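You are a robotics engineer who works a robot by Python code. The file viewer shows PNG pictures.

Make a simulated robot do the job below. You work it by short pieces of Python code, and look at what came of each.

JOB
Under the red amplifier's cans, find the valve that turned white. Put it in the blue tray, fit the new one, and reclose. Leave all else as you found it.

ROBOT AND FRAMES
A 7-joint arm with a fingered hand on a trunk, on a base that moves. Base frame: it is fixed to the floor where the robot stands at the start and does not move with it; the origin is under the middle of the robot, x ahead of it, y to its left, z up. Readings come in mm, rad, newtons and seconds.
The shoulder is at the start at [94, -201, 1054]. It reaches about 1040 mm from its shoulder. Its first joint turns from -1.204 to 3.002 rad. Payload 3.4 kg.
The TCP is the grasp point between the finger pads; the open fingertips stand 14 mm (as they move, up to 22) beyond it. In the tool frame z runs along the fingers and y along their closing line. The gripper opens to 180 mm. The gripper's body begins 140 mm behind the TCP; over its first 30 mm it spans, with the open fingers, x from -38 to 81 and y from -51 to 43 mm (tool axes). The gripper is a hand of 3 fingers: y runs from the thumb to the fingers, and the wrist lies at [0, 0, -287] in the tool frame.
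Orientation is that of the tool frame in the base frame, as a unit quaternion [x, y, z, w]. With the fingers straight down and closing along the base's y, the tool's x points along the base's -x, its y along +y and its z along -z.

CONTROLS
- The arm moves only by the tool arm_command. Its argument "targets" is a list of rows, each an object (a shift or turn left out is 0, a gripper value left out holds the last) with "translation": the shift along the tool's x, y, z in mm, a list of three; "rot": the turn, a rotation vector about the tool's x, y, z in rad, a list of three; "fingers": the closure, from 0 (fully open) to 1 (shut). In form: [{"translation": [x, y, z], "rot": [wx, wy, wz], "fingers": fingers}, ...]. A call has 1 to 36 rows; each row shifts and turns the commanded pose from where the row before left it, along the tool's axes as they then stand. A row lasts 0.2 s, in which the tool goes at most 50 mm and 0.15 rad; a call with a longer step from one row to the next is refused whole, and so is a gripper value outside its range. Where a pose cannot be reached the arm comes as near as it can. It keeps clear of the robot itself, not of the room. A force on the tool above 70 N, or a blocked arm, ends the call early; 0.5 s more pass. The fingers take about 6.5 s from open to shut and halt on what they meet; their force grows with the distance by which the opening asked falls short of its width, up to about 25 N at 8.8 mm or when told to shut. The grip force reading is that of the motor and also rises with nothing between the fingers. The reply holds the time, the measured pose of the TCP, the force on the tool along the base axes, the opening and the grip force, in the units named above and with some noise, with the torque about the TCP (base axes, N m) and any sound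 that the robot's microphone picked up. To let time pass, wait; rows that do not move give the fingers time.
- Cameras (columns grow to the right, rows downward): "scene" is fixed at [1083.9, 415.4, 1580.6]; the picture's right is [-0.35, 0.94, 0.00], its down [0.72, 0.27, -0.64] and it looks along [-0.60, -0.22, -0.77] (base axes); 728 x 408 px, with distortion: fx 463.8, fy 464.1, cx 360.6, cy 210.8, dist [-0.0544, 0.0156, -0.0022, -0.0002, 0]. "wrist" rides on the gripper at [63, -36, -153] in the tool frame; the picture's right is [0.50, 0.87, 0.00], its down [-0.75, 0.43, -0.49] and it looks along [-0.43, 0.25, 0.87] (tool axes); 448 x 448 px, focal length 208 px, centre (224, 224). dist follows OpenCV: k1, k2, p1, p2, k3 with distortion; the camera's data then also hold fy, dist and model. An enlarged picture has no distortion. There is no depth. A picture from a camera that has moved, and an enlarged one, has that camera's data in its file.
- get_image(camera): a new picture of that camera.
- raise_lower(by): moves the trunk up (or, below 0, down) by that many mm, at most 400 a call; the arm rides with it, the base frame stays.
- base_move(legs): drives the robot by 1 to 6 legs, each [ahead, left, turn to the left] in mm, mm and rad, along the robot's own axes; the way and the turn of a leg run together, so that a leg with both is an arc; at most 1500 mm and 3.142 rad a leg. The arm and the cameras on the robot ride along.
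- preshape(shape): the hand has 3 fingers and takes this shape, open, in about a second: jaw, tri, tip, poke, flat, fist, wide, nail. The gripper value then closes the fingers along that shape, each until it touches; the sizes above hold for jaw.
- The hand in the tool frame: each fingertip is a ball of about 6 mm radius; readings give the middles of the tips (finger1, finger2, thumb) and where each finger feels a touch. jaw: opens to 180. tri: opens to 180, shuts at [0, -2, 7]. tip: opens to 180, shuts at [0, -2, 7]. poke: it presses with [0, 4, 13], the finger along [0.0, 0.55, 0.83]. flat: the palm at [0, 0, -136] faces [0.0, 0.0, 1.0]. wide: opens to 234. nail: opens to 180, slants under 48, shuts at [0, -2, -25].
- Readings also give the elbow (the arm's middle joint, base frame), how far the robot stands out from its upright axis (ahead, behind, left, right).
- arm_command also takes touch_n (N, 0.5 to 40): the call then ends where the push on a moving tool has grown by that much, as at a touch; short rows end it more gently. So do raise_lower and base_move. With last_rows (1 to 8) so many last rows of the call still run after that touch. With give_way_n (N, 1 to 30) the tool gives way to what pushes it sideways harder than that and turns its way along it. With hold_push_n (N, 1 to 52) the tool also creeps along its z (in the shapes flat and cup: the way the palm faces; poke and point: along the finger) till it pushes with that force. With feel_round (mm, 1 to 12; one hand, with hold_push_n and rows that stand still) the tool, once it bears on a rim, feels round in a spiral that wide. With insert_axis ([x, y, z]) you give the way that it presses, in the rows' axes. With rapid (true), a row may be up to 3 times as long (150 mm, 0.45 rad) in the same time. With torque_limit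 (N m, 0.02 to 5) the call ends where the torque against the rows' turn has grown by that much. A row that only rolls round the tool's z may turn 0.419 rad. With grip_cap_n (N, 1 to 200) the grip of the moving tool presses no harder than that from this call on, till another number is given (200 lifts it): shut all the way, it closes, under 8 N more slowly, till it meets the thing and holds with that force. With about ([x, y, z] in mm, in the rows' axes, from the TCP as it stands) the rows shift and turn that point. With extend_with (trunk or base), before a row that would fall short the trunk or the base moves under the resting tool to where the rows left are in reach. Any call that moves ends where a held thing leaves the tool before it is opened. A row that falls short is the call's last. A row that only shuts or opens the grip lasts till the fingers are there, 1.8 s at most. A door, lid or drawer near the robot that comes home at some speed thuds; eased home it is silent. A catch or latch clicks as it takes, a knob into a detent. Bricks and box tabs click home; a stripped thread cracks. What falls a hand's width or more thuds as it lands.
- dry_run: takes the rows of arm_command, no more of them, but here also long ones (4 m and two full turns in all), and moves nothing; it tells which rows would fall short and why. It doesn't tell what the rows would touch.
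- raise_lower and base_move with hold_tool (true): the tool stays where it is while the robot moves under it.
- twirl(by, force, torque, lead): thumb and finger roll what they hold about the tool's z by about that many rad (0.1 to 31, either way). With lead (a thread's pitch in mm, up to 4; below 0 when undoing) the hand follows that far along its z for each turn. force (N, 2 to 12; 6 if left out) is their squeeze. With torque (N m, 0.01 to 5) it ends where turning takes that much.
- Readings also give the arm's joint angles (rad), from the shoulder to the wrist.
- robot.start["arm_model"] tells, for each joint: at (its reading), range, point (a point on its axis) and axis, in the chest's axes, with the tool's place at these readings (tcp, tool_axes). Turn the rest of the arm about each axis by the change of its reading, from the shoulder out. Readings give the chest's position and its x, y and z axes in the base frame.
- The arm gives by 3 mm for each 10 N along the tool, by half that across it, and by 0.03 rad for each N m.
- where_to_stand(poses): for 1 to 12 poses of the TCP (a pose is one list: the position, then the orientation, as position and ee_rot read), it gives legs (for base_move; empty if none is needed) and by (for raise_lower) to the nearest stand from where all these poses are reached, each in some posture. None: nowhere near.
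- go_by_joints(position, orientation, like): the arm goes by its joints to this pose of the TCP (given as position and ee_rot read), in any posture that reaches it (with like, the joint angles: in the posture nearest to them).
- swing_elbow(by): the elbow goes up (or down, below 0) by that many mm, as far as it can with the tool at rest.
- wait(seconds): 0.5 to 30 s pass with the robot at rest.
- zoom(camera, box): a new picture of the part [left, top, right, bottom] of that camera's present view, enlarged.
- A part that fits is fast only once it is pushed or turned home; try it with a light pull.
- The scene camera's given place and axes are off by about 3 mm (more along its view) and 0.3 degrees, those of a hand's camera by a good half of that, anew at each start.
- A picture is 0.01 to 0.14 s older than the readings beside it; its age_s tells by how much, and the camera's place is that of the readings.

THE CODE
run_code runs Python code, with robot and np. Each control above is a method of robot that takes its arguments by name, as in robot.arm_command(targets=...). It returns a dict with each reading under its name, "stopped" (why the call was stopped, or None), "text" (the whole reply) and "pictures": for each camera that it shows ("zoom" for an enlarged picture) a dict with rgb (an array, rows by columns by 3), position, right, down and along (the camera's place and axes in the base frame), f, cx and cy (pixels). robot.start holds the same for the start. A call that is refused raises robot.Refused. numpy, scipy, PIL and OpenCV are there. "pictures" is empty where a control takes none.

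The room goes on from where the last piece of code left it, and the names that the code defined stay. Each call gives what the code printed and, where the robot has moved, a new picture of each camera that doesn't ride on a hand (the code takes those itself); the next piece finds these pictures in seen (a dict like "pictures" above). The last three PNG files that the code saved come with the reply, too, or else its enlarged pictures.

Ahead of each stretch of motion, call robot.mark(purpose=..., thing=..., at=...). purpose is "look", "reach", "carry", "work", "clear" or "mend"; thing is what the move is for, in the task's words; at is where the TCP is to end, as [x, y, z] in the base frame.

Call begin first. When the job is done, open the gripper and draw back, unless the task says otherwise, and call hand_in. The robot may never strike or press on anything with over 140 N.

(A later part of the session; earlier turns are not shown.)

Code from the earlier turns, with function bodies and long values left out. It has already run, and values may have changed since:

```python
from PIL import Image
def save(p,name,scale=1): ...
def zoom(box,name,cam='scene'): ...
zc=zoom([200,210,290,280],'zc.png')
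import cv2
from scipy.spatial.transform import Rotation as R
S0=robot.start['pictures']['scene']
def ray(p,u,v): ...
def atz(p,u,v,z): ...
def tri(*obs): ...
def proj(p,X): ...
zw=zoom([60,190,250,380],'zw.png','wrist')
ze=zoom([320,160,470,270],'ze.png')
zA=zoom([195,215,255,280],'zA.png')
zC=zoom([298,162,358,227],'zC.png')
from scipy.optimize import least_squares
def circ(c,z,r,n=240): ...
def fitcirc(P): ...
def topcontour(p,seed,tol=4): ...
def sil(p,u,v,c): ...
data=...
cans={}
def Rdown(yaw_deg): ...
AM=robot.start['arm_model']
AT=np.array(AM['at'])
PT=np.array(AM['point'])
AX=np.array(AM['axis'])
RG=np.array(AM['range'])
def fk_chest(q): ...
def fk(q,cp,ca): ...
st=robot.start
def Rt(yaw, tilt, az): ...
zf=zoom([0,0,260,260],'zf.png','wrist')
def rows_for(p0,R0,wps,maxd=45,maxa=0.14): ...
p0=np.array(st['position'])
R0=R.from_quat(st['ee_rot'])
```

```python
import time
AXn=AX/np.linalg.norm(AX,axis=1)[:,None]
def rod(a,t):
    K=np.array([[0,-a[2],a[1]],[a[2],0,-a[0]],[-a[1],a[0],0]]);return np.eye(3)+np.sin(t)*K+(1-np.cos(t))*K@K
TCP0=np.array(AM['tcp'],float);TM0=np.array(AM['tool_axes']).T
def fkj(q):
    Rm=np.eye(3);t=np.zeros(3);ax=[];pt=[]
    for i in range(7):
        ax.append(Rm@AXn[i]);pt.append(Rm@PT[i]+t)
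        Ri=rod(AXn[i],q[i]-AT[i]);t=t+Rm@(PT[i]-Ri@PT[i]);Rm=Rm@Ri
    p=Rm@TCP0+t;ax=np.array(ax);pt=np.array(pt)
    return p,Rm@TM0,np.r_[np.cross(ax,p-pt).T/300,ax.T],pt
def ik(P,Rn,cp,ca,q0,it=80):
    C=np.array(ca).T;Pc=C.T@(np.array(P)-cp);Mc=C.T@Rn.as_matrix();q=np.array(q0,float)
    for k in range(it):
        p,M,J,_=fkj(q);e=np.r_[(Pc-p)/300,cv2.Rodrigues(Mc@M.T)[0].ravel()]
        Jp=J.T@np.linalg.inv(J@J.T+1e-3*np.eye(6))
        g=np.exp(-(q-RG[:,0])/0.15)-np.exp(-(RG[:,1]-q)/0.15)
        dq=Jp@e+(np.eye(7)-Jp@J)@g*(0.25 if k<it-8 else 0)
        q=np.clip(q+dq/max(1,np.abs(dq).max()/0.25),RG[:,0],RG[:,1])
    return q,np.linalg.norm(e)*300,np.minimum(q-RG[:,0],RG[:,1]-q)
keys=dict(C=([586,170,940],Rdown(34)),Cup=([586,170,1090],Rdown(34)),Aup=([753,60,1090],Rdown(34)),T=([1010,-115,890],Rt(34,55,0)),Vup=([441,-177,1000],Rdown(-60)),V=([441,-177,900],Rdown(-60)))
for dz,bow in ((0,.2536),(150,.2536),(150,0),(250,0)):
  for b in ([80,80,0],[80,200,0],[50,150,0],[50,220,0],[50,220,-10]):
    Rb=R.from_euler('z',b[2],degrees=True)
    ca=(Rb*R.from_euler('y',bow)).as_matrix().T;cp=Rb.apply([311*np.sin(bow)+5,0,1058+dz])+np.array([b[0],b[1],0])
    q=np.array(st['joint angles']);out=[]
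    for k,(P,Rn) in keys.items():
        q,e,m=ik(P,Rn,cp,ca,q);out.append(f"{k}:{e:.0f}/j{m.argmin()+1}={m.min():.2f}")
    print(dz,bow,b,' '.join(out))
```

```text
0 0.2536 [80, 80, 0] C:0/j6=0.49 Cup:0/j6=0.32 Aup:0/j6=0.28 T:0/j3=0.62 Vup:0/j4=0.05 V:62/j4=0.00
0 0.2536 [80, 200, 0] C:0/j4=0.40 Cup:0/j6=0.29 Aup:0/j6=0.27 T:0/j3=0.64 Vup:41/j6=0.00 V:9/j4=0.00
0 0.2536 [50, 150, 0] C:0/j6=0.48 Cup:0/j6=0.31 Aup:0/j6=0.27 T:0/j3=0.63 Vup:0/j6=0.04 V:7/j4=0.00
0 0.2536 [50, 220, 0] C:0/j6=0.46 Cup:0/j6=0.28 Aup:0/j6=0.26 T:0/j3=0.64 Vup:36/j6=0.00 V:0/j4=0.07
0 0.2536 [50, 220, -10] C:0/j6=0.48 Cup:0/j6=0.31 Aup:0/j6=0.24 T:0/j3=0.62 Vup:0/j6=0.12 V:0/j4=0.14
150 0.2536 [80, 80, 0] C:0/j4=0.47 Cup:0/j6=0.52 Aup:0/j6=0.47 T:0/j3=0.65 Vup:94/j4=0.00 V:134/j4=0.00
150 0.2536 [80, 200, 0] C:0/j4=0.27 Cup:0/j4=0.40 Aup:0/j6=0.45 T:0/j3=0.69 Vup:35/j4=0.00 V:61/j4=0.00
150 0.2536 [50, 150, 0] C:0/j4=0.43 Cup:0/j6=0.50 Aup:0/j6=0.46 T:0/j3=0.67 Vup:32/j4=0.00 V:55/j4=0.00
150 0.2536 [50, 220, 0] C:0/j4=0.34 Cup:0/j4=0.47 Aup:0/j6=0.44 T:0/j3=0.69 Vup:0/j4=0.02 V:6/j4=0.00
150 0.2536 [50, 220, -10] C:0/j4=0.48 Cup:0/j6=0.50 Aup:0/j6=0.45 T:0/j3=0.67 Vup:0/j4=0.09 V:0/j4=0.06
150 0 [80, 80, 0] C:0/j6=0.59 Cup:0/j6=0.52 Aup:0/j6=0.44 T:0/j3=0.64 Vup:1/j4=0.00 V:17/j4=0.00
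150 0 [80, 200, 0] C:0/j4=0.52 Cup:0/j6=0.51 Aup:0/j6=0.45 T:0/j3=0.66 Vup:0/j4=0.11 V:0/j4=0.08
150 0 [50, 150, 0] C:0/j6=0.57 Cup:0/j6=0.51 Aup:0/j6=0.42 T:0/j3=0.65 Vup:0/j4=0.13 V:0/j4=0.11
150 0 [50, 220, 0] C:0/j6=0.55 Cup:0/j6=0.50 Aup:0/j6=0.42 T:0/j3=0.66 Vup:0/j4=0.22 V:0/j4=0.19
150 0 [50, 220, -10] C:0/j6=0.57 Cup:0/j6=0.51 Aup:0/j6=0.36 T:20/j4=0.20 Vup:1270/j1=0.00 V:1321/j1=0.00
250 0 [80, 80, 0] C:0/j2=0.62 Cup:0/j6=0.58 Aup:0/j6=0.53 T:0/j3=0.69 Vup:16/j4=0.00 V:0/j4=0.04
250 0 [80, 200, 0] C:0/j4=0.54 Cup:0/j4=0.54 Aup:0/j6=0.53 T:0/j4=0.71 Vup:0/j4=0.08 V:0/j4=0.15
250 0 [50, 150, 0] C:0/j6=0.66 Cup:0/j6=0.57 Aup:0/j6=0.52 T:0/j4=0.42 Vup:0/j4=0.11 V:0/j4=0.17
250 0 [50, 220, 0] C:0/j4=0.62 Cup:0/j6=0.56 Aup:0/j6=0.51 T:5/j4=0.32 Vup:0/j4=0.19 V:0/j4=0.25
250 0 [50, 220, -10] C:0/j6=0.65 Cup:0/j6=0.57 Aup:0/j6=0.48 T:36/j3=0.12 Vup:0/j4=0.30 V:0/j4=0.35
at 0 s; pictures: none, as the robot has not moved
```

```python
keys=dict(C=([586,170,940],Rdown(34)),Cup=([586,170,1080],Rdown(34)),Aup=([753,60,1080],Rdown(34)),T=([1015,-115,885],Rt(34,62,0)),Vup=([441,-177,980],Rdown(-60)),V=([441,-177,905],Rdown(-60)))
dz,bow=0,.2536
for bx in (0,15,30,45):
  for by in (120,150,180,210):
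   for h in (0,-8):
    b=[bx,by,h]
    Rb=R.from_euler('z',b[2],degrees=True)
    ca=(Rb*R.from_euler('y',bow)).as_matrix().T;cp=Rb.apply([311*np.sin(bow)+5,0,1058+dz])+np.array([b[0],b[1],0])
    q=np.array(st['joint angles']);out=[]
    for k,(P,Rn) in keys.items():
        q,e,m=ik(P,Rn,cp,ca,q);out.append(f"{k}:{e:.0f}/j{m.argmin()+1}={m.min():.2f}"+(f"(e{q[3]:.2f})" if k in('Aup','T') else ''))
    print(b,' '.join(out))
```

```text
[0, 120, 0] C:0/j6=0.47 Cup:0/j6=0.32 Aup:0/j6=0.20(e0.69) T:0/j3=0.62(e1.24) Vup:0/j6=0.17 V:0/j4=0.09
[0, 120, -8] C:0/j6=0.47 Cup:0/j6=0.32 Aup:12/j6=0.01(e0.27) T:528/j2=0.00(e0.03) Vup:630/j2=0.00 V:864/j2=0.00
[0, 150, 0] C:0/j6=0.47 Cup:0/j6=0.32 Aup:0/j6=0.21(e0.76) T:0/j3=0.62(e1.23) Vup:0/j6=0.12 V:0/j4=0.12
[0, 150, -8] C:0/j6=0.47 Cup:0/j6=0.32 Aup:7/j6=0.01(e0.51) T:0/j2=0.80(e1.06) Vup:0/j6=0.25 V:0/j4=0.19
[0, 180, 0] C:0/j6=0.46 Cup:0/j6=0.32 Aup:0/j6=0.22(e0.80) T:0/j3=0.62(e1.22) Vup:0/j6=0.08 V:0/j4=0.15
[0, 180, -8] C:0/j6=0.47 Cup:0/j6=0.32 Aup:2/j6=0.01(e0.38) T:0/j2=0.83(e1.05) Vup:0/j6=0.22 V:0/j4=0.22
[0, 210, 0] C:0/j6=0.46 Cup:0/j6=0.31 Aup:0/j6=0.23(e0.83) T:0/j3=0.62(e1.20) Vup:0/j6=0.04 V:0/j6=0.15
[0, 210, -8] C:0/j6=0.47 Cup:0/j6=0.32 Aup:0/j6=0.05(e0.34) T:0/j3=0.61(e1.04) Vup:0/j6=0.19 V:0/j4=0.25
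[15, 120, 0] C:0/j6=0.48 Cup:0/j6=0.33 Aup:0/j6=0.24(e0.84) T:0/j3=0.62(e1.32) Vup:0/j6=0.15 V:0/j4=0.05
[15, 120, -8] C:0/j6=0.48 Cup:0/j6=0.32 Aup:0/j6=0.07(e0.37) T:0/j3=0.63(e1.17) Vup:0/j4=0.24 V:0/j4=0.12
[15, 150, 0] C:0/j6=0.47 Cup:0/j6=0.32 Aup:0/j6=0.25(e0.90) T:0/j3=0.62(e1.31) Vup:0/j6=0.11 V:0/j4=0.08
[15, 150, -8] C:0/j6=0.48 Cup:0/j6=0.33 Aup:0/j6=0.15(e0.54) T:0/j3=0.61(e1.16) Vup:0/j6=0.24 V:0/j4=0.15
[15, 180, 0] C:0/j6=0.47 Cup:0/j6=0.32 Aup:0/j6=0.25(e0.93) T:0/j3=0.62(e1.30) Vup:0/j6=0.06 V:0/j4=0.11
[15, 180, -8] C:0/j6=0.48 Cup:0/j6=0.33 Aup:0/j6=0.18(e0.62) T:0/j3=0.61(e1.15) Vup:0/j6=0.20 V:0/j4=0.17
[15, 210, 0] C:0/j6=0.46 Cup:0/j6=0.31 Aup:0/j6=0.25(e0.96) T:0/j3=0.62(e1.27) Vup:0/j6=0.01 V:0/j6=0.13
[15, 210, -8] C:0/j6=0.47 Cup:0/j6=0.32 Aup:0/j6=0.19(e0.66) T:0/j3=0.61(e1.13) Vup:0/j6=0.17 V:0/j4=0.21
[30, 120, 0] C:0/j6=0.48 Cup:0/j6=0.33 Aup:0/j6=0.26(e0.96) T:0/j3=0.62(e1.39) Vup:0/j6=0.14 V:0/j4=0.01
[30, 120, -8] C:0/j6=0.48 Cup:0/j6=0.33 Aup:0/j6=0.19(e0.67) T:0/j3=0.61(e1.25) Vup:0/j4=0.20 V:0/j4=0.08
[30, 150, 0] C:0/j6=0.47 Cup:0/j6=0.32 Aup:0/j6=0.27(e1.01) T:0/j3=0.62(e1.38) Vup:0/j6=0.09 V:0/j4=0.04
[30, 150, -8] C:0/j6=0.48 Cup:0/j6=0.33 Aup:0/j6=0.21(e0.74) T:0/j3=0.61(e1.24) Vup:0/j6=0.22 V:0/j4=0.10
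[30, 180, 0] C:0/j6=0.47 Cup:0/j6=0.32 Aup:0/j6=0.27(e1.04) T:0/j3=0.63(e1.37) Vup:0/j6=0.04 V:0/j4=0.07
[30, 180, -8] C:0/j6=0.48 Cup:0/j6=0.33 Aup:0/j6=0.23(e0.79) T:0/j3=0.61(e1.23) Vup:0/j6=0.19 V:0/j4=0.13
[30, 210, 0] C:0/j6=0.46 Cup:0/j6=0.31 Aup:0/j6=0.27(e1.06) T:0/j3=0.63(e1.35) Vup:4/j6=0.00 V:0/j4=0.11
[30, 210, -8] C:0/j6=0.48 Cup:0/j6=0.33 Aup:0/j6=0.23(e0.83) T:0/j3=0.61(e1.21) Vup:0/j6=0.15 V:0/j4=0.17
[45, 120, 0] C:0/j6=0.48 Cup:0/j6=0.33 Aup:0/j6=0.28(e1.07) T:0/j3=0.62(e1.46) Vup:0/j4=0.10 V:10/j4=0.00
[45, 120, -8] C:0/j6=0.49 Cup:0/j6=0.33 Aup:0/j6=0.23(e0.83) T:0/j3=0.61(e1.33) Vup:0/j4=0.16 V:0/j4=0.04
[45, 150, 0] C:0/j6=0.48 Cup:0/j6=0.32 Aup:0/j6=0.28(e1.11) T:0/j3=0.62(e1.45) Vup:0/j6=0.07 V:0/j4=0.00
[45, 150, -8] C:0/j6=0.49 Cup:0/j6=0.33 Aup:0/j6=0.25(e0.88) T:0/j3=0.61(e1.32) Vup:0/j4=0.19 V:0/j4=0.07
[45, 180, 0] C:0/j6=0.47 Cup:0/j6=0.31 Aup:0/j6=0.28(e1.14) T:0/j3=0.63(e1.44) Vup:0/j6=0.02 V:0/j4=0.04
[45, 180, -8] C:0/j6=0.48 Cup:0/j6=0.33 Aup:0/j6=0.26(e0.93) T:0/j3=0.62(e1.31) Vup:0/j6=0.17 V:0/j4=0.09
[45, 210, 0] C:0/j6=0.46 Cup:0/j6=0.30 Aup:0/j6=0.28(e1.16) T:0/j3=0.63(e1.42) Vup:14/j6=0.00 V:0/j4=0.08
[45, 210, -8] C:0/j6=0.48 Cup:0/j6=0.33 Aup:0/j6=0.26(e0.95) T:0/j3=0.62(e1.29) Vup:0/j6=0.13 V:0/j4=0.13
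at 0 s; pictures: none, as the robot has not moved
```

```python
b=np.array([25,200,0]);Rb=R.from_euler('z',-8,degrees=True)
seq=[([586,170,1060],Rdown(34)),([586,170,930],Rdown(34)),([586,170,1090],Rdown(34)),([753,60,1085],Rdown(34)),([753,60,930],Rdown(34)),([753,60,1050],Rdown(34)),
    ([1020,-115,950],Rt(34,60,0)),([1020,-115,885],Rt(34,60,0)),([900,-125,1000],Rt(34,40,0)),([441,-177,985],Rdown(-60)),([441,-177,885],Rdown(-60)),([441,-177,960],Rdown(-60)),([670,115,1060],Rdown(34)),([530,40,1060],Rdown(34)),([530,40,905],Rdown(34))]
r=robot.dry_run(targets=rows_for(p0,R0,[(Rb.inv().apply(np.array(P)-b),Rb.inv()*Rn) for P,Rn in seq],2000,4))
print(r['text'])
LAST={}
def brief(r):
    global LAST
    LAST=r
    Rm=R.from_quat(r['ee_rot']);e=(Rm*Rdown(0).inv()).as_euler('xyz',degrees=True)
    print(f"t={r['time_s']} p={r['position']} z-axis={np.round(Rm.apply([0,0,1]),3).tolist()} yaw={e[2]:.1f} F={r['contact_force']} T={r['torque']} gap={r['finger_gap']} grip={r['grip_force']} stop={r['stopped']}")
    known={'time_s','position','ee_rot','contact_force','torque','finger_gap','grip_force','stopped','text','pictures','shape','fingertips','joint angles','elbow','trunk travel left (down, up)','robot x, y, heading','stands out','chest position','chest axes'}
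    ex={k:v for k,v in r.items() if k not in known}
    if ex: print('   ',ex)
    return r
if 'fall short' not in r['text'] or 'no row' in r['text']:
    robot.mark(purpose='reach',thing="red amplifier's cans",at=[343,461,1060])
    r=brief(robot.base_move(legs=[[11,201,-0.14]]));print(r['text'])
```

```text
every row is in reach
fingertips at the last pose, as now bent (base frame): [[426.0, -107.0, 897.0], [550.0, 4.0, 897.0], [585.0, -159.0, 897.0]]
t=2.1 p=[340.3, 462.2, 1057.2] z-axis=[-0.002, 0.0, -1.0] yaw=-7.8 F=[0.4, -0.8, -0.3] T=[0.01, 0.01, -0.03] gap=180.1 grip=0.1 stop=None
time_s: 2.1
position: [340.3, 462.2, 1057.2]
ee_rot: [0.068, 0.998, 0.0, -0.001]
contact_force: [0.4, -0.8, -0.3]
torque: [0.01, 0.01, -0.03]
finger_gap: 180.1
grip_force: 0.1
shape: jaw
fingertips: [[82.7, 48.3, 6.8], [-82.8, 48.0, 6.9], [0.3, -95.7, 6.9]]
joint angles: [2.388, -0.368, -1.087, 1.581, 2.11, -1.789, 0.569]
elbow: [397.4, 110.5, 1254.5]
trunk travel left (down, up): [-165.0, 378.0]
robot x, y, heading: [22.3, 201.7, -0.141]
stands out: [468.0, 258.0, 361.0, 277.0]
chest position: [102.0, 188.4, 1058.8]
chest axes: [[0.959, -0.1318, -0.251], [0.1361, 0.9907, -0.0004], [0.2487, -0.0338, 0.968]]
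at 2 s; pictures: scene
```

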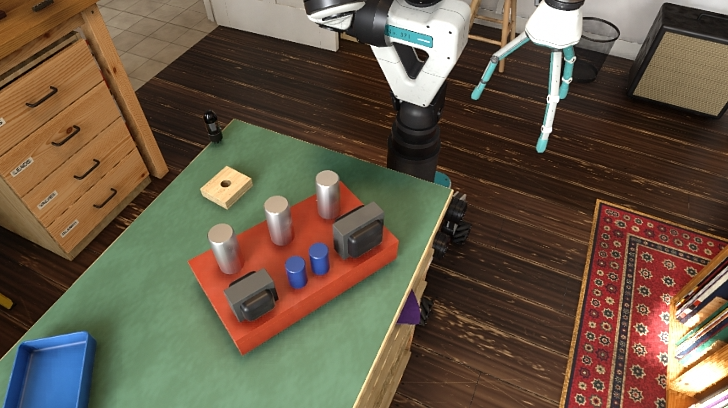

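```python
from scipy.spatial.transform import Slerp
from scipy.ndimage import gaussian_filter1d
def wpic(name=None,scale=2):
    p=robot.get_image(camera='wrist')['pictures']['wrist']
    if name: save(p,name,scale)
    return p
def pose(r=None):
    r=r or LAST
    return np.array(r['position'],float),R.from_quat(r['ee_rot'])
def tips(r=None):
    r=r or LAST;p,Rm=pose(r);return p+Rm.apply(np.array(r['fingertips']))
def plan(wps,v=35,wv=0.11,blend=25,f0=None,f1=None,nmin=1,start=None,fspan=(0,1)):
    p,Rc=start or pose()
    Ps=[p]+[np.array(x[0],float) for x in wps];Rs=[Rc]
    for x in wps: Rs.append(x[1] if x[1] is not None else Rs[-1])
    T=[0]
    for i in range(1,len(Ps)):
        T.append(T[-1]+max(1e-3,np.linalg.norm(Ps[i]-Ps[i-1])/v,(Rs[i-1].inv()*Rs[i]).magnitude()/wv))
    T=np.array(T);N=600;tt=np.linspace(0,T[-1],N)
    P=np.stack([np.interp(tt,T,[q[k] for q in Ps]) for k in range(3)],1)
    Q=Slerp(T,R.concatenate(Rs))(np.clip(tt,0,T[-1])).as_quat()
    for i in range(1,N):
        if Q[i]@Q[i-1]<0: Q[i]*=-1
    X=np.c_[P,Q];h=int(min(N//3,blend/v/T[-1]*N))
    if len(wps)>1 and h>0:
        Xp=np.r_[2*X[0]-X[h:0:-1],X,2*X[-1]-X[-2:-h-2:-1]]
        X=np.stack([np.convolve(Xp[:,k],np.ones(2*h+1)/(2*h+1),'valid') for k in range(7)],1)
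    n=max(nmin,int(np.ceil(T[-1]+(1.4 if T[-1]>1.5 else 0))))
    wt=np.ones(n)
    if n>=4: wt[[0,-1]]=.45;wt[[1,-2]]=.85
    elif n==3: wt[[0,-1]]=.6
    s=np.cumsum(wt)/wt.sum()*T[-1];rows=[];path=[]
    for i,si in enumerate(s):
        x=np.array([np.interp(si,tt,X[:,k]) for k in range(7)]);Rn=R.from_quat(x[3:])
        row={'translation':[float(a) for a in Rc.inv().apply(x[:3]-p)],'rot':[float(a) for a in (Rc.inv()*Rn).as_rotvec()]}
        if f1 is not None:
            u=np.clip(((i+1)/n-fspan[0])/(fspan[1]-fspan[0]),0,1)
            row['fingers']=float(f1 if f0 is None else f0+(f1-f0)*u)
        rows.append(row);p=x[:3];Rc=Rn;path.append((p,Rn))
    plan.path=path
    return rows
def go(wps,cmd={},check=True,**kw):
    rows=plan(wps,**kw)
    if check:
        t=robot.dry_run(targets=rows)['text']
        if 'every row is in reach' not in t: raise Exception(t)
    return brief(robot.arm_command(targets=rows,**cmd))
def fg(gap): return float(1-gap/180)
cal=[(zoom([450,20,600,170],'cal1.png'),tips())]
W1=wpic()
robot.mark(purpose='reach',thing='first can',at=[586,170,1040])
r=go([([586,170,1040],Rdown(34))],f1=fg(72),nmin=17)
print(r['fingertips'],r['joint angles'])
W2=wpic('w2.png')
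cal.append((zoom([270,100,390,230],'cal2.png'),tips()))
```

```text
t=6.1 p=[587.0, 168.5, 1039.4] z-axis=[0.001, -0.002, -1.0] yaw=34.0 F=[0.0, 0.2, 0.0] T=[-0.03, -0.03, 0.02] gap=72.0 grip=0.1 stop=None
    {"joints allow a turn about the tool's z of": [4.363, -2.269]}
[[36.9, 20.9, 7.0], [-36.4, 21.0, 7.6], [0.0, -41.9, 7.3]] [2.309, 0.291, -1.421, 1.662, 2.07, -1.798, -0.838]
at 6 s; pictures: scene, cal1.png, w2.png, cal2.png
```

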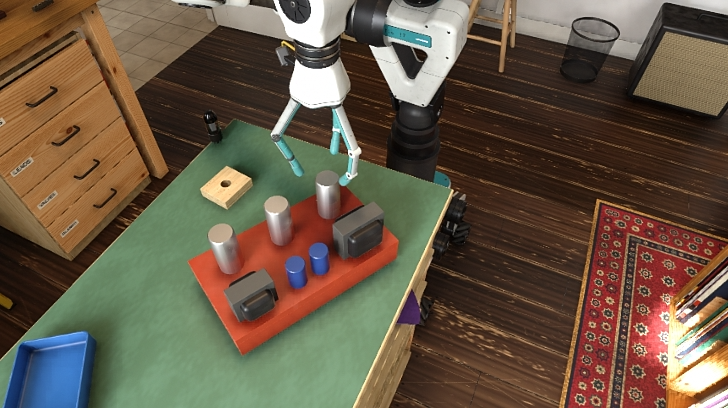

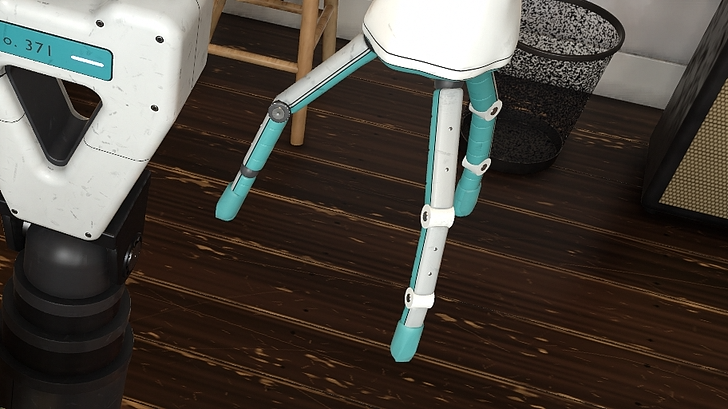

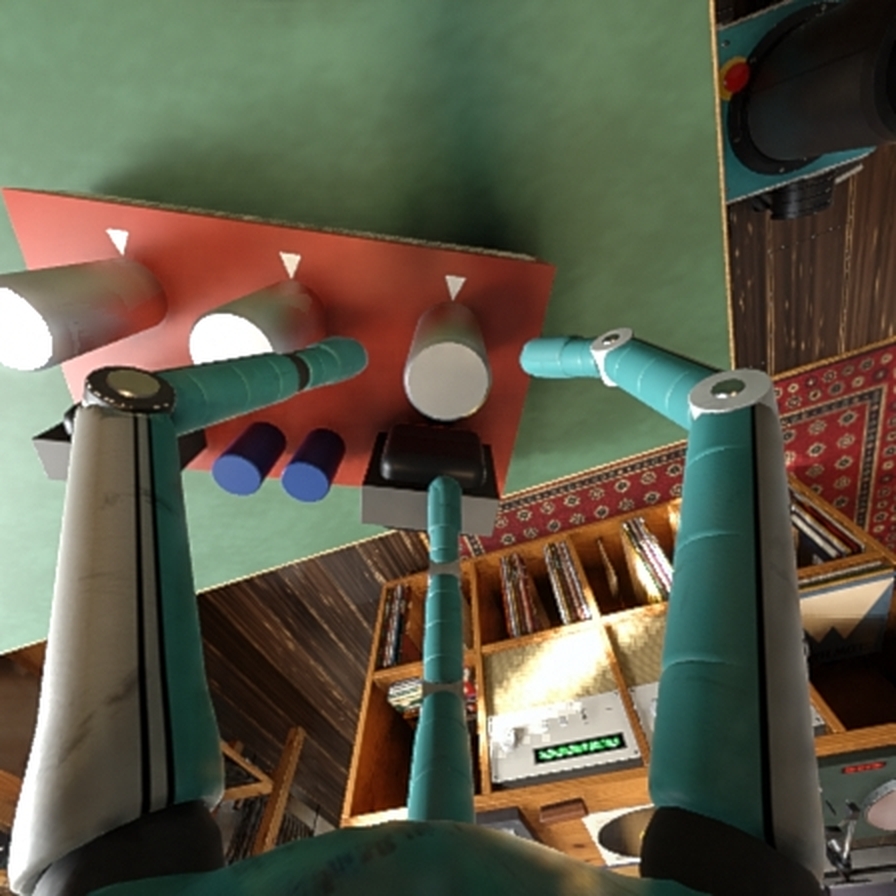

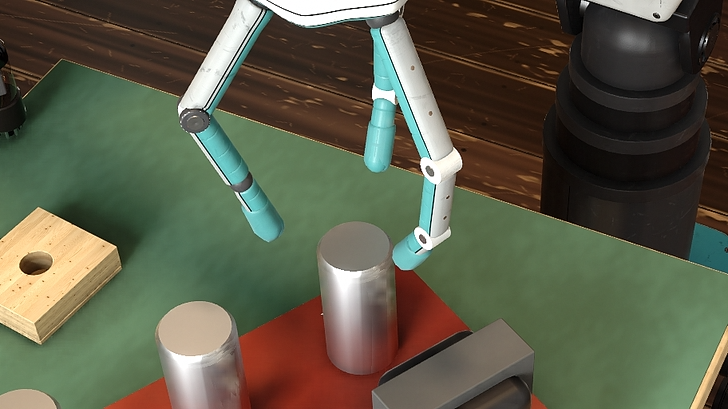

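```python
def draw(p,name,pts=(),curves=(),scale=2):
    im=cv2.resize(np.asarray(p['rgb']).astype(np.uint8),None,fx=scale,fy=scale,interpolation=cv2.INTER_CUBIC)
    for X in pts:
        u,v=(proj(p,X)[0])*scale
        cv2.drawMarker(im,(int(round(u)),int(round(v))),(255,0,255),cv2.MARKER_CROSS,9,1)
    for Cv in curves:
        uv=proj(p,Cv)*scale
        for u,v in uv[::4]:
            if abs(u)<5000 and abs(v)<5000: cv2.circle(im,(int(round(u)),int(round(v))),1,(255,255,0),-1)
    Image.fromarray(im).save(name)
def ball(p,X,r=6):
    d=X-p['position'];d/=np.linalg.norm(d);a=np.cross(d,[0,0,1]);a/=np.linalg.norm(a);b=np.cross(d,a);t=np.linspace(0,2*np.pi,80)
    return X+r*(np.outer(np.cos(t),a)+np.outer(np.sin(t),b))
zw2=zoom([160,110,290,240],'t.png','wrist')
zs2=zoom([285,140,365,225],'t.png')
cC=cans['C']
draw(zw2,'a.png',tips(),[circ(cC,cC[3],cC[4]),circ(cC,915,cC[2])]+[ball(zw2,X) for X in tips()])
draw(zs2,'b.png',tips(),[circ(cC,cC[3],cC[4]),circ(cC,915,cC[2])]+[ball(zs2,X) for X in tips()])
zw3=zoom([0,80,170,250],'t.png','wrist')
draw(zw3,'c.png',[],[circ(c,z,rr) for c in cans.values() for z,rr in((c[3],c[4]),(915,c[2]))])
import os;os.remove('t.png')
```

```text
at 6 s; pictures: a.png, b.png, c.png
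```

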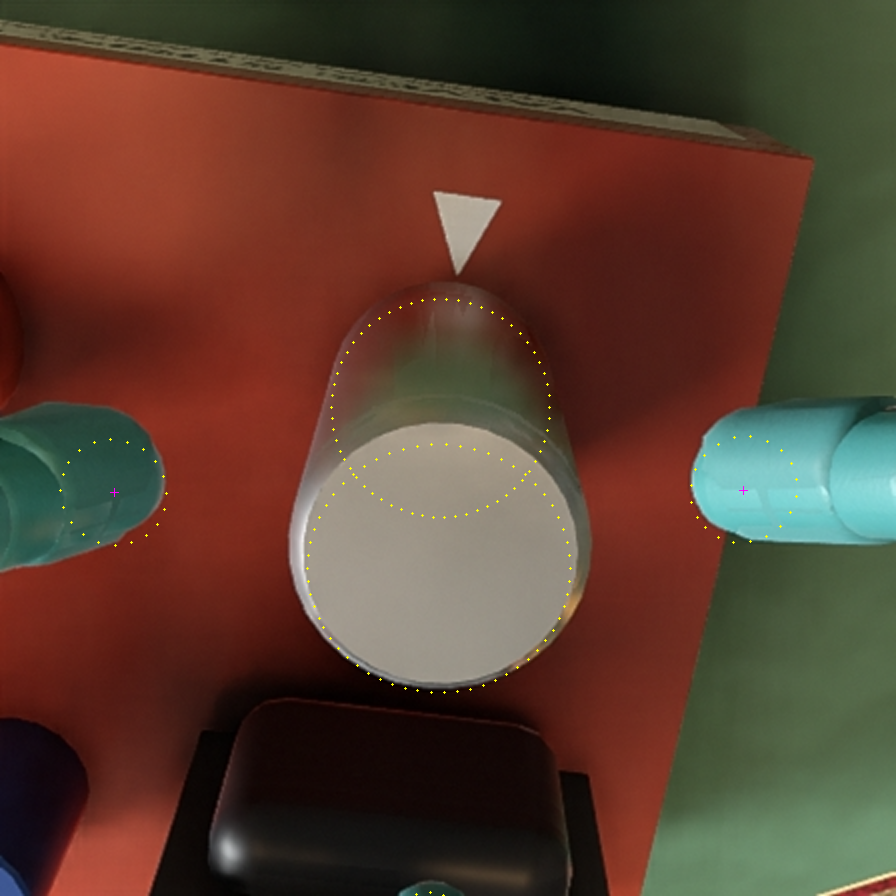

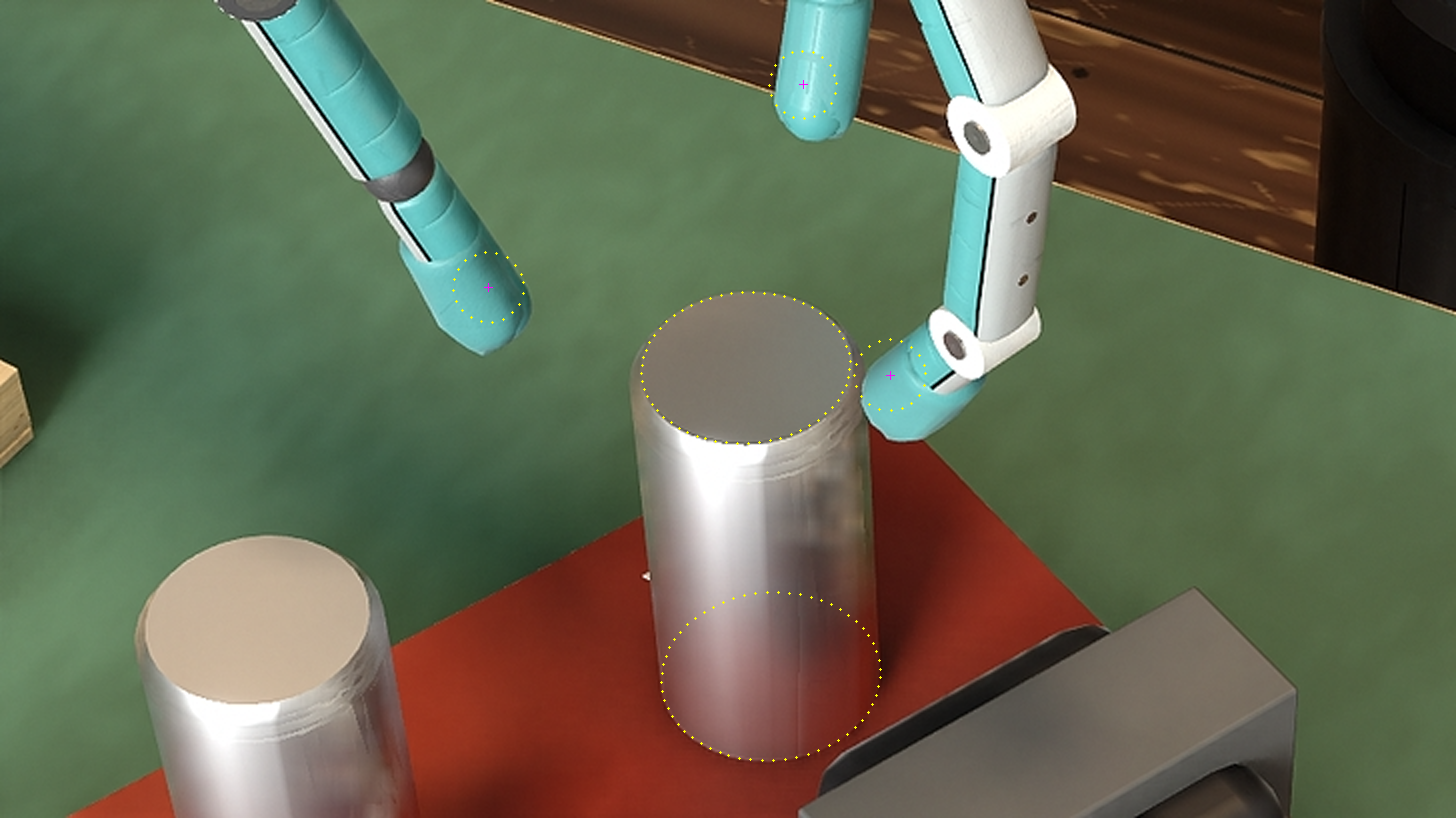

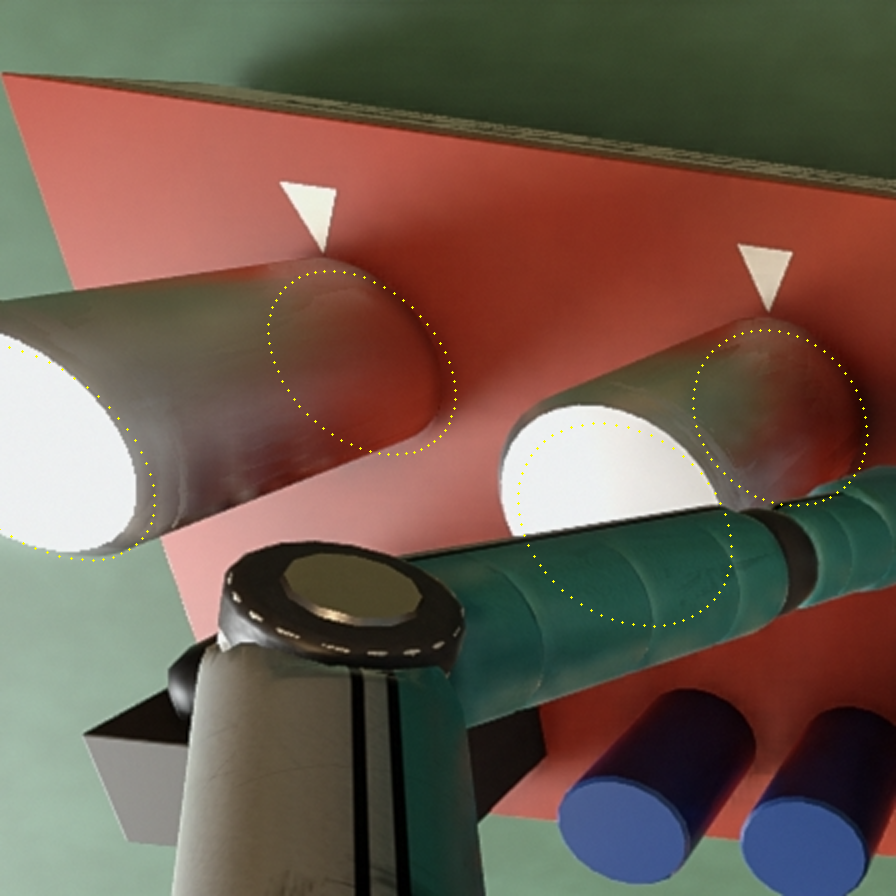

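```python
def is_scene(p): return np.linalg.norm(np.array(p['position'])-S0['position'])<20
CAL={'s':np.zeros(6),'w':np.zeros(6)}
def cor(p,cal=None):
    if p.get('cor'): return p
    c=(cal or CAL)['s' if is_scene(p) else 'w']
    M=np.stack([p['right'],p['down'],p['along']],1);M2=M@cv2.Rodrigues(np.array(c[3:],float))[0]
    q=dict(p);q.update(position=np.array(p['position'])+M@c[:3],right=M2[:,0],down=M2[:,1],along=M2[:,2],cor=True);return q
OBS=[]  # (point name, picture, u, v)
CIR=[]  # (can name, 'top'/'bot'/'sil', picture, [uv])
def ob(n,p,u,v,s=1): OBS.append((n,p,u/s,v/s))
ob('mat',ze,575,109);ob('mat',zw,379,83)
ob('chBL',ze,376,298);ob('chBL',zw,203,270)
ob('chBLb',ze,369,366);ob('chBLb',zw,221,223)
ob('chFL',zC,442,119);ob('chFL',zw2,813,158,2);ob('chFL',zw,48,119)
ob('chFR',zA,129,291);ob('chFR',zw3,2,73,2)
ob('tr1',ze,324,193);ob('tr1',zw,137,338);ob('tr1',W2,494,535,2)
ob('tr2',ze,283,153);ob('tr2',zw,108,315);ob('tr2',W2,499,499,2)
ob('tr3',ze,131,238);ob('tr3',W2,363,486,2)
ob('arC1',zC,288.5,238);ob('arC1',zw2,433,191,2)
ob('cap1',zc,657,311);ob('cap1',zw3,625,831,2)
ob('tr4',zA,611,330);ob('tr4',zw3,84,735,2) if False else None
OBS=[o for o in OBS if o[0]!='tr4']
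for k,(p,seed,bot,sl) in data.items():
    CIR+= [(k,'top',p,topcontour(p,seed)[::40]+.5),(k,'bot',p,bot),(k,'sil',p,sl)]
CIR.append(('C','top',zw2,np.array([(441,423),(303,550),(578,552),(440,683),(343,461),(540,461),(340,645),(540,644)])/2))
CIR.append(('C','bot',zw2,np.array([(441,282),(400,289),(490,292)])/2))
CIR.append(('C','sil',zw2,np.array([(300,490),(320,410),(583,490),(562,410)])/2))
CIR.append(('B','top',zw3,np.array([(502,480),(530,425),(585,405),(660,430),(710,485)])/2))
CIR.append(('A','top',zw3,np.array([(5,337),(80,378),(127,445),(135,495),(100,541),(30,547)])/2))
def bundle():
    global CAL,PTS,GEO
    names=sorted({o[0] for o in OBS})
    X0=[tri(*[(o[1],o[2],o[3]) for o in OBS if o[0]==n])[0] for n in names]
    def res(x):
        cal={'s':x[:6],'w':x[6:12]};g=x[12:22];P=dict(zip(names,x[22:].reshape(-1,3)));out=[x[:6]/np.array([3,3,5,.005,.005,.005]),x[6:12]/np.array([1.5,1.5,2.5,.003,.003,.003])]
        cache={}
        def cc(p):
            if id(p) not in cache: cache[id(p)]=cor(p,cal)
            return cache[id(p)]
        for n,p,u,v in OBS:
            o,d=ray(cc(p),u,v);D=np.linalg.norm(P[n]-o);out.append(np.cross(P[n]-o,d)/(0.5 if is_scene(p) else .3+D*.002))
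        for k,kind,p,uvs in CIR:
            c=g[2*'ABC'.index(k):][:2];q=cc(p)
            if kind=='top': e=[np.linalg.norm(atz(q,u,v,g[7])[:2]-c)-g[8] for u,v in uvs]
            elif kind=='bot': e=[np.linalg.norm(atz(q,u,v,g[9])[:2]-c)-g[6] for u,v in uvs]
            else: e=[sil(q,u,v,c)-g[6] for u,v in uvs]
            out.append(np.array(e)/.5)
        out.append(np.array([(P[n][2]-g[9])/.5 for n in names if n in('chBL','chFL','chFR') or n.startswith('ar')]))
        return np.concatenate(out)
    x0=np.r_[np.zeros(12),cans['A'][:2],cans['B'][:2],cans['C'][:2],21.3,1003,18.7,915,np.ravel(X0)]
    s=least_squares(res,x0,loss='soft_l1',x_scale='jac');x=s.x
    CAL={'s':x[:6],'w':x[6:12]};GEO=x[12:22];PTS=dict(zip(names,x[22:].reshape(-1,3)))
    print('scene',x[:3],np.degrees(x[3:6]),'wrist',x[6:9],np.degrees(x[9:12]));print('A,B,C,r,ztop,rtop,zch',GEO,'cost',s.cost,len(s.fun))
    for n in names: print(n,PTS[n],end='; ')
    print()
bundle()
for k,(p,tr) in dict(A=(zw3,[(279,182),(336,188),(324,253)]),B=(zw3,[(737,244),(793,251),(768,312)]),C=(zw2,[(433,191),(502,201),(457,276)])).items():
    P=np.array([atz(cor(p),u/2,v/2,GEO[9]) for u,v in tr]);c=GEO[2*'ABC'.index(k):][:2];m=(P[0]+P[1])[:2]/2-c;t=P[2][:2]-c;e=P[0]-P[1]
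    print(k,np.degrees(np.arctan2(m[1],m[0])),np.linalg.norm(m),np.degrees(np.arctan2(t[1],t[0])),np.linalg.norm(t),np.degrees(np.arctan2(e[1],e[0]))-90)
e=PTS['chFR']-PTS['chFL'];print(np.degrees(np.arctan2(e[1],e[0]))-90,np.linalg.norm(e))
```

```text
scene [-2.02 -1.18  3.52] [ 0.35 -0.03 -0.15] wrist [0.18 0.11 0.1 ] [-0.01  0.03 -0.03]
A,B,C,r,ztop,rtop,zch [ 750.67   57.59  667.35  111.97  583.88  166.52   21.11 1006.02   18.67
  920.36] cost 16.18303825399707 173
arC1 [569.07 132.84 920.46]; cap1 [740.14 176.69 969.14]; chBL [604.87 307.05 920.25]; chBLb [605.48 307.3  863.78]; chFL [506.93 157.28 920.33]; chFR [773.3  -16.36 920.25]; mat [393.87 363.49 858.91]; tr1 [606.49 278.97 988.26]; tr2 [591.47 253.91 988.92]; tr3 [661.12 208.33 989.22]; 
A -122.82057178447675 36.20938330927053 -122.84662798383278 22.4140467276574 -121.42986456044974
B -123.11645682586456 36.19423841186311 -122.75518654756007 22.421293598290557 -122.51808709709017
C -123.12388665572124 36.02113928443439 -122.9209902999726 22.312261765205445 -123.57927352178723
-123.0992697274707 317.9663435318473
at 6 s; pictures: none, as the robot has not moved
```

```python
cA,cB,cC=GEO[0:2].copy(),GEO[2:4].copy(),GEO[4:6].copy()
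YW=27
robot.mark(purpose='reach',thing='first can',at=[float(cC[0]),float(cC[1]),982])
r=go([([*cC,1015],Rdown(YW+2)),([*cC,982],Rdown(YW))],v=16,blend=8,f1=fg(60))
zw4=zoom([150,130,300,280],'a.png','wrist')
draw(cor(zw4),'a.png',tips(),[circ(cC,GEO[7],GEO[8]),circ(cC,GEO[9],GEO[6])]+[ball(zw4,X) for X in tips()])
print(tips(),tips().mean(0))
```

```text
t=8.5 p=[584.3, 166.5, 984.2] z-axis=[-0.001, 0.004, -1.0] yaw=27.3 F=[-0.9, -1.0, -0.4] T=[-0.02, 0.01, 0.01] gap=59.5 grip=0.0 stop=None
    {"joints allow a turn about the tool's z of": [4.189, -2.269]}
[[547.95 168.48 977.94]
 [603.24 196.33 977.7 ]
 [601.12 134.36 977.36]] [584.1  166.39 977.67]
at 8 s; pictures: scene, a.png
```

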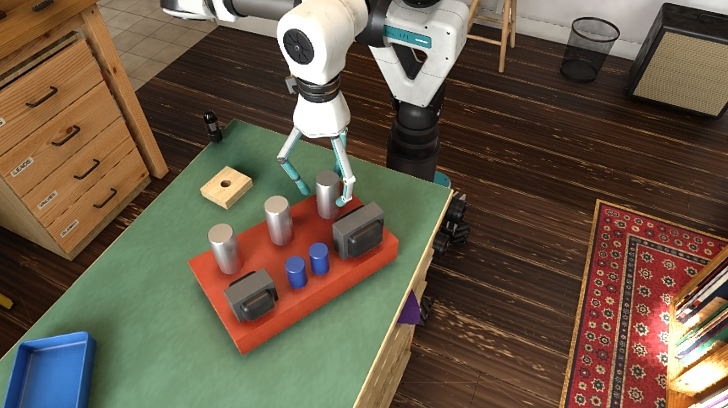

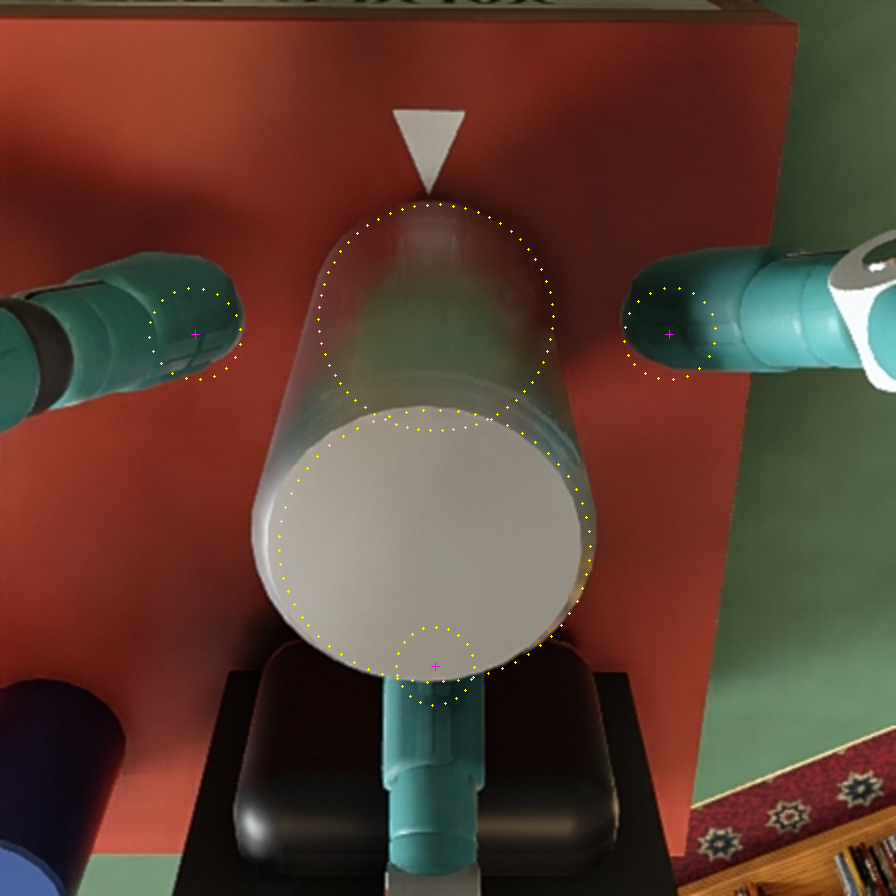

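```python
rr=[robot.get_image(camera='wrist') for i in range(4)]
print(rr[0].keys())
for x in rr: print(x['pictures']['wrist']['position'],np.round(x['pictures']['wrist']['along'],4).tolist(),x.get('position'),x.get('time_s'))
print(zw4['position'])
c,rad=fitcirc([atz(zw4,u/2,v/2,GEO[7]) for u,v in [(424,406),(268,545),(581,547),(424,680),(310,448),(540,450),(315,643),(535,643)]]);print(c,rad)
p,Rm=pose();print(Rm.inv().apply(zw4['position']-p),Rm.inv().apply(np.r_[c,GEO[7]]-p))
```

```text
dict_keys(['stopped', 'text', 'taken', 'pictures'])
[ 544.1  105.5 1136.3] [0.2652, 0.4149, -0.8703] None None
[ 544.1  105.5 1136.3] [0.2652, 0.4149, -0.8703] None None
[ 544.1  105.5 1136.3] [0.2652, 0.4149, -0.8703] None None
[ 544.1  105.5 1136.3] [0.2652, 0.4149, -0.8703] None None
[ 544.1  105.5 1136.3]
[584.85 165.38] 18.870079622368905
[  63.55  -35.18 -152.3 ] [  0.01  -1.17 -21.83]
at 8 s; pictures: none, as the robot has not moved
```

```python
robot.mark(purpose='reach',thing='first can',at=[584.8,165.4,983])
r=brief(robot.arm_command(targets=[{'translation':[-0.2,-1.2,1],'fingers':fg(50)},{'fingers':1.0}],grip_cap_n=20))
print(r['text']);print(tips(),fitcirc(tips()))
```

```text
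t=10.2 p=[584.1, 166.6, 982.3] z-axis=[0.001, 0.004, -1.0] yaw=27.3 F=[-0.5, -0.8, 0.9] T=[0.01, 0.02, 0.01] gap=39.5 grip=14.0 stop=None
    {'touch': [[17.5, 10.1, 6.7], [-19.7, 12.0, 7.4], [-1.4, -20.0, 5.5]], "joints allow a turn about the tool's z of": [4.189, -2.269], 'heard': 'pop'}
time_s: 10.2
position: [584.1, 166.6, 982.3]
ee_rot: [-0.236, 0.972, 0.002, 0.001]
contact_force: [-0.5, -0.8, 0.9]
torque: [0.01, 0.02, 0.01]
finger_gap: 39.5
grip_force: 14.0
shape: jaw
fingertips: [[21.6, 11.7, 7.2], [-22.1, 14.5, 7.1], [0.0, -24.0, 6.1]]
touch: [[17.5, 10.1, 6.7], [-19.7, 12.0, 7.4], [-1.4, -20.0, 5.5]]
joint angles: [2.258, 0.328, -1.482, 1.777, 2.023, -1.7, -0.686]
elbow: [412.8, -154.3, 1215.7]
joints allow a turn about the tool's z of: [4.189, -2.269]
trunk travel left (down, up): [-165.0, 378.0]
robot x, y, heading: [22.2, 201.2, -0.141]
stands out: [609.0, 255.0, 265.0, 359.0]
chest position: [102.5, 183.9, 1057.2]
chest axes: [[0.9583, -0.1311, -0.254], [0.1362, 0.9907, 0.0025], [0.2513, -0.037, 0.9672]]
heard: pop
[[559.55 167.12 975.08]
 [597.1  189.65 975.31]
 [595.11 145.3  976.12]] (array([584.56, 167.99]), np.float64(25.026597481372196))
at 10 s; pictures: scene
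```

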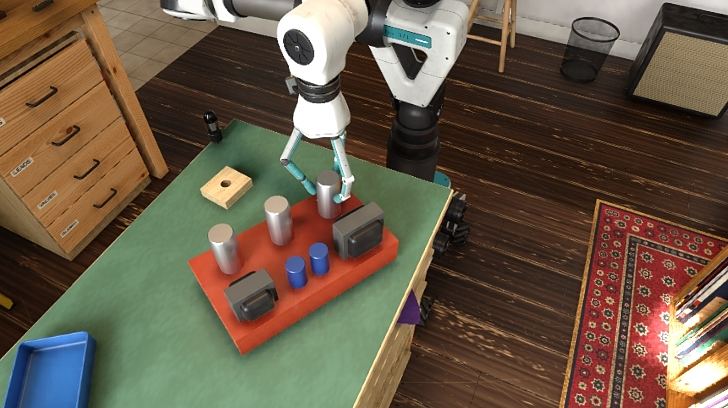

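```python
zw5=zoom([150,130,300,280],'a.png','wrist')
draw(cor(zw5),'a.png',tips(),[circ(cC,GEO[7],GEO[8]),circ(cC,GEO[9],GEO[6])]+[ball(zw5,X) for X in tips()])
zs=zoom([298,162,358,227],'b.png')
draw(cor(zs),'b.png',tips(),[circ(cC,GEO[7],GEO[8]),circ(cC,GEO[9],GEO[6])])
print(zw5['position'])
```

```text
[ 544.2  106.  1136.6]
at 10 s; pictures: a.png, b.png
```

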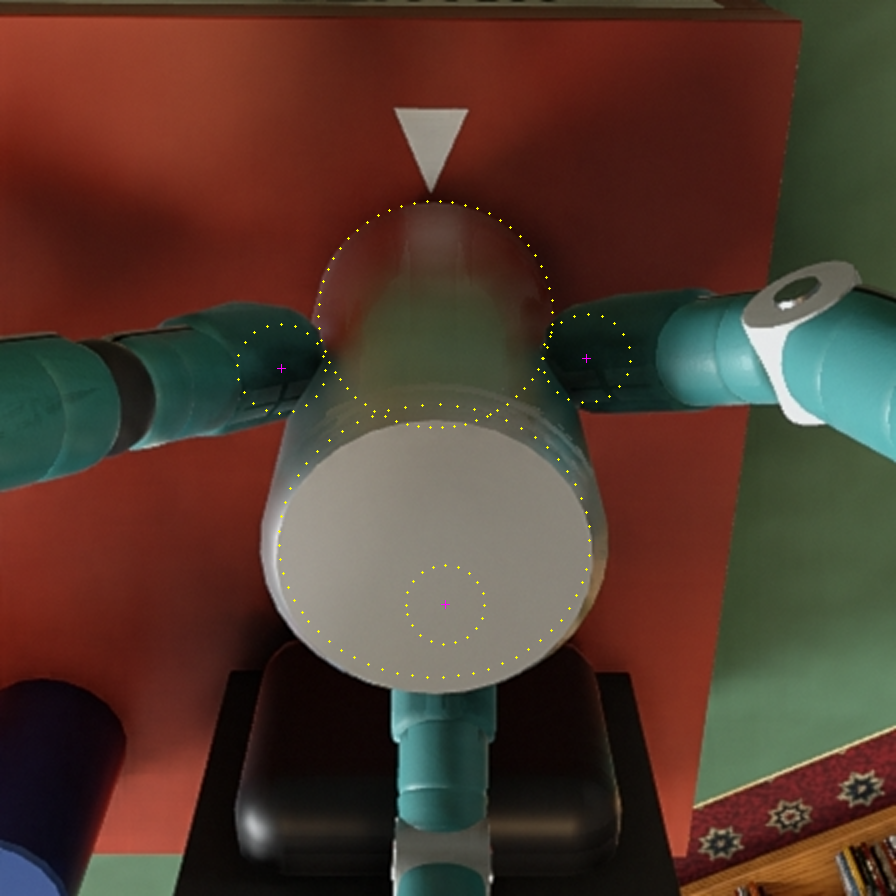

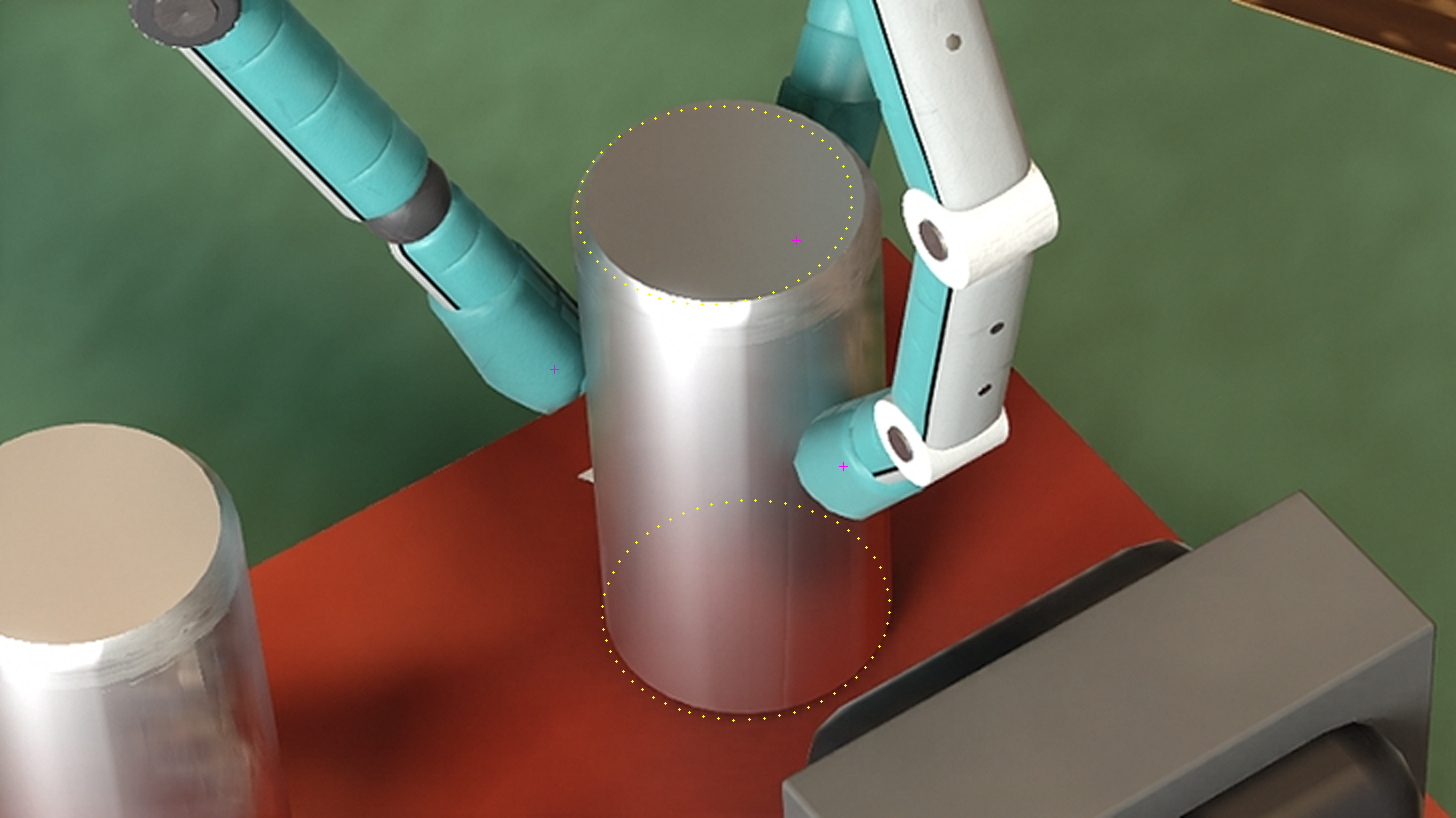

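```python
def rel(ds,cmd={},rots=None,fingers=None):
    p,Rm=pose();rows=[]
    for i,d in enumerate(ds):
        row={'translation':[float(a) for a in Rm.inv().apply(d)]}
        if rots is not None:
            rv=Rm.inv().apply(rots[i]);row['rot']=[float(a) for a in rv];Rm=Rm*R.from_rotvec(rv)
        if fingers is not None and fingers[i] is not None: row['fingers']=fingers[i]
        rows.append(row)
    return brief(robot.arm_command(targets=rows,**cmd))
def up(*zs): return [[0,0,z] for z in zs]
robot.mark(purpose='work',thing='first can',at=[584,166.5,1066])
r=rel(up(2,4,6,10,14,16,16,11,5),cmd={})
print(r['fingertips'])
zs6=zoom([288,135,368,230],'b.png');save(zs6,'b.png',2)
zw6=zoom([150,130,300,280],'a.png','wrist');save(zw6,'a.png',2)
```

```text
t=12.6 p=[583.6, 166.9, 1067.4] z-axis=[-0.001, 0.006, -1.0] yaw=27.3 F=[-0.5, 0.0, 0.2] T=[0.04, 0.01, 0.0] gap=38.6 grip=16.8 stop=None
    {'touch': [[15.2, 11.2, 6.1], [-21.2, 11.9, 7.1], [-0.7, -21.3, 5.8]], "joints allow a turn about the tool's z of": [4.189, -2.269]}
[[18.5, 12.0, 6.0], [-24.4, 13.7, 7.8], [0.4, -24.7, 6.8]]
at 13 s; pictures: scene, b.png, a.png
```

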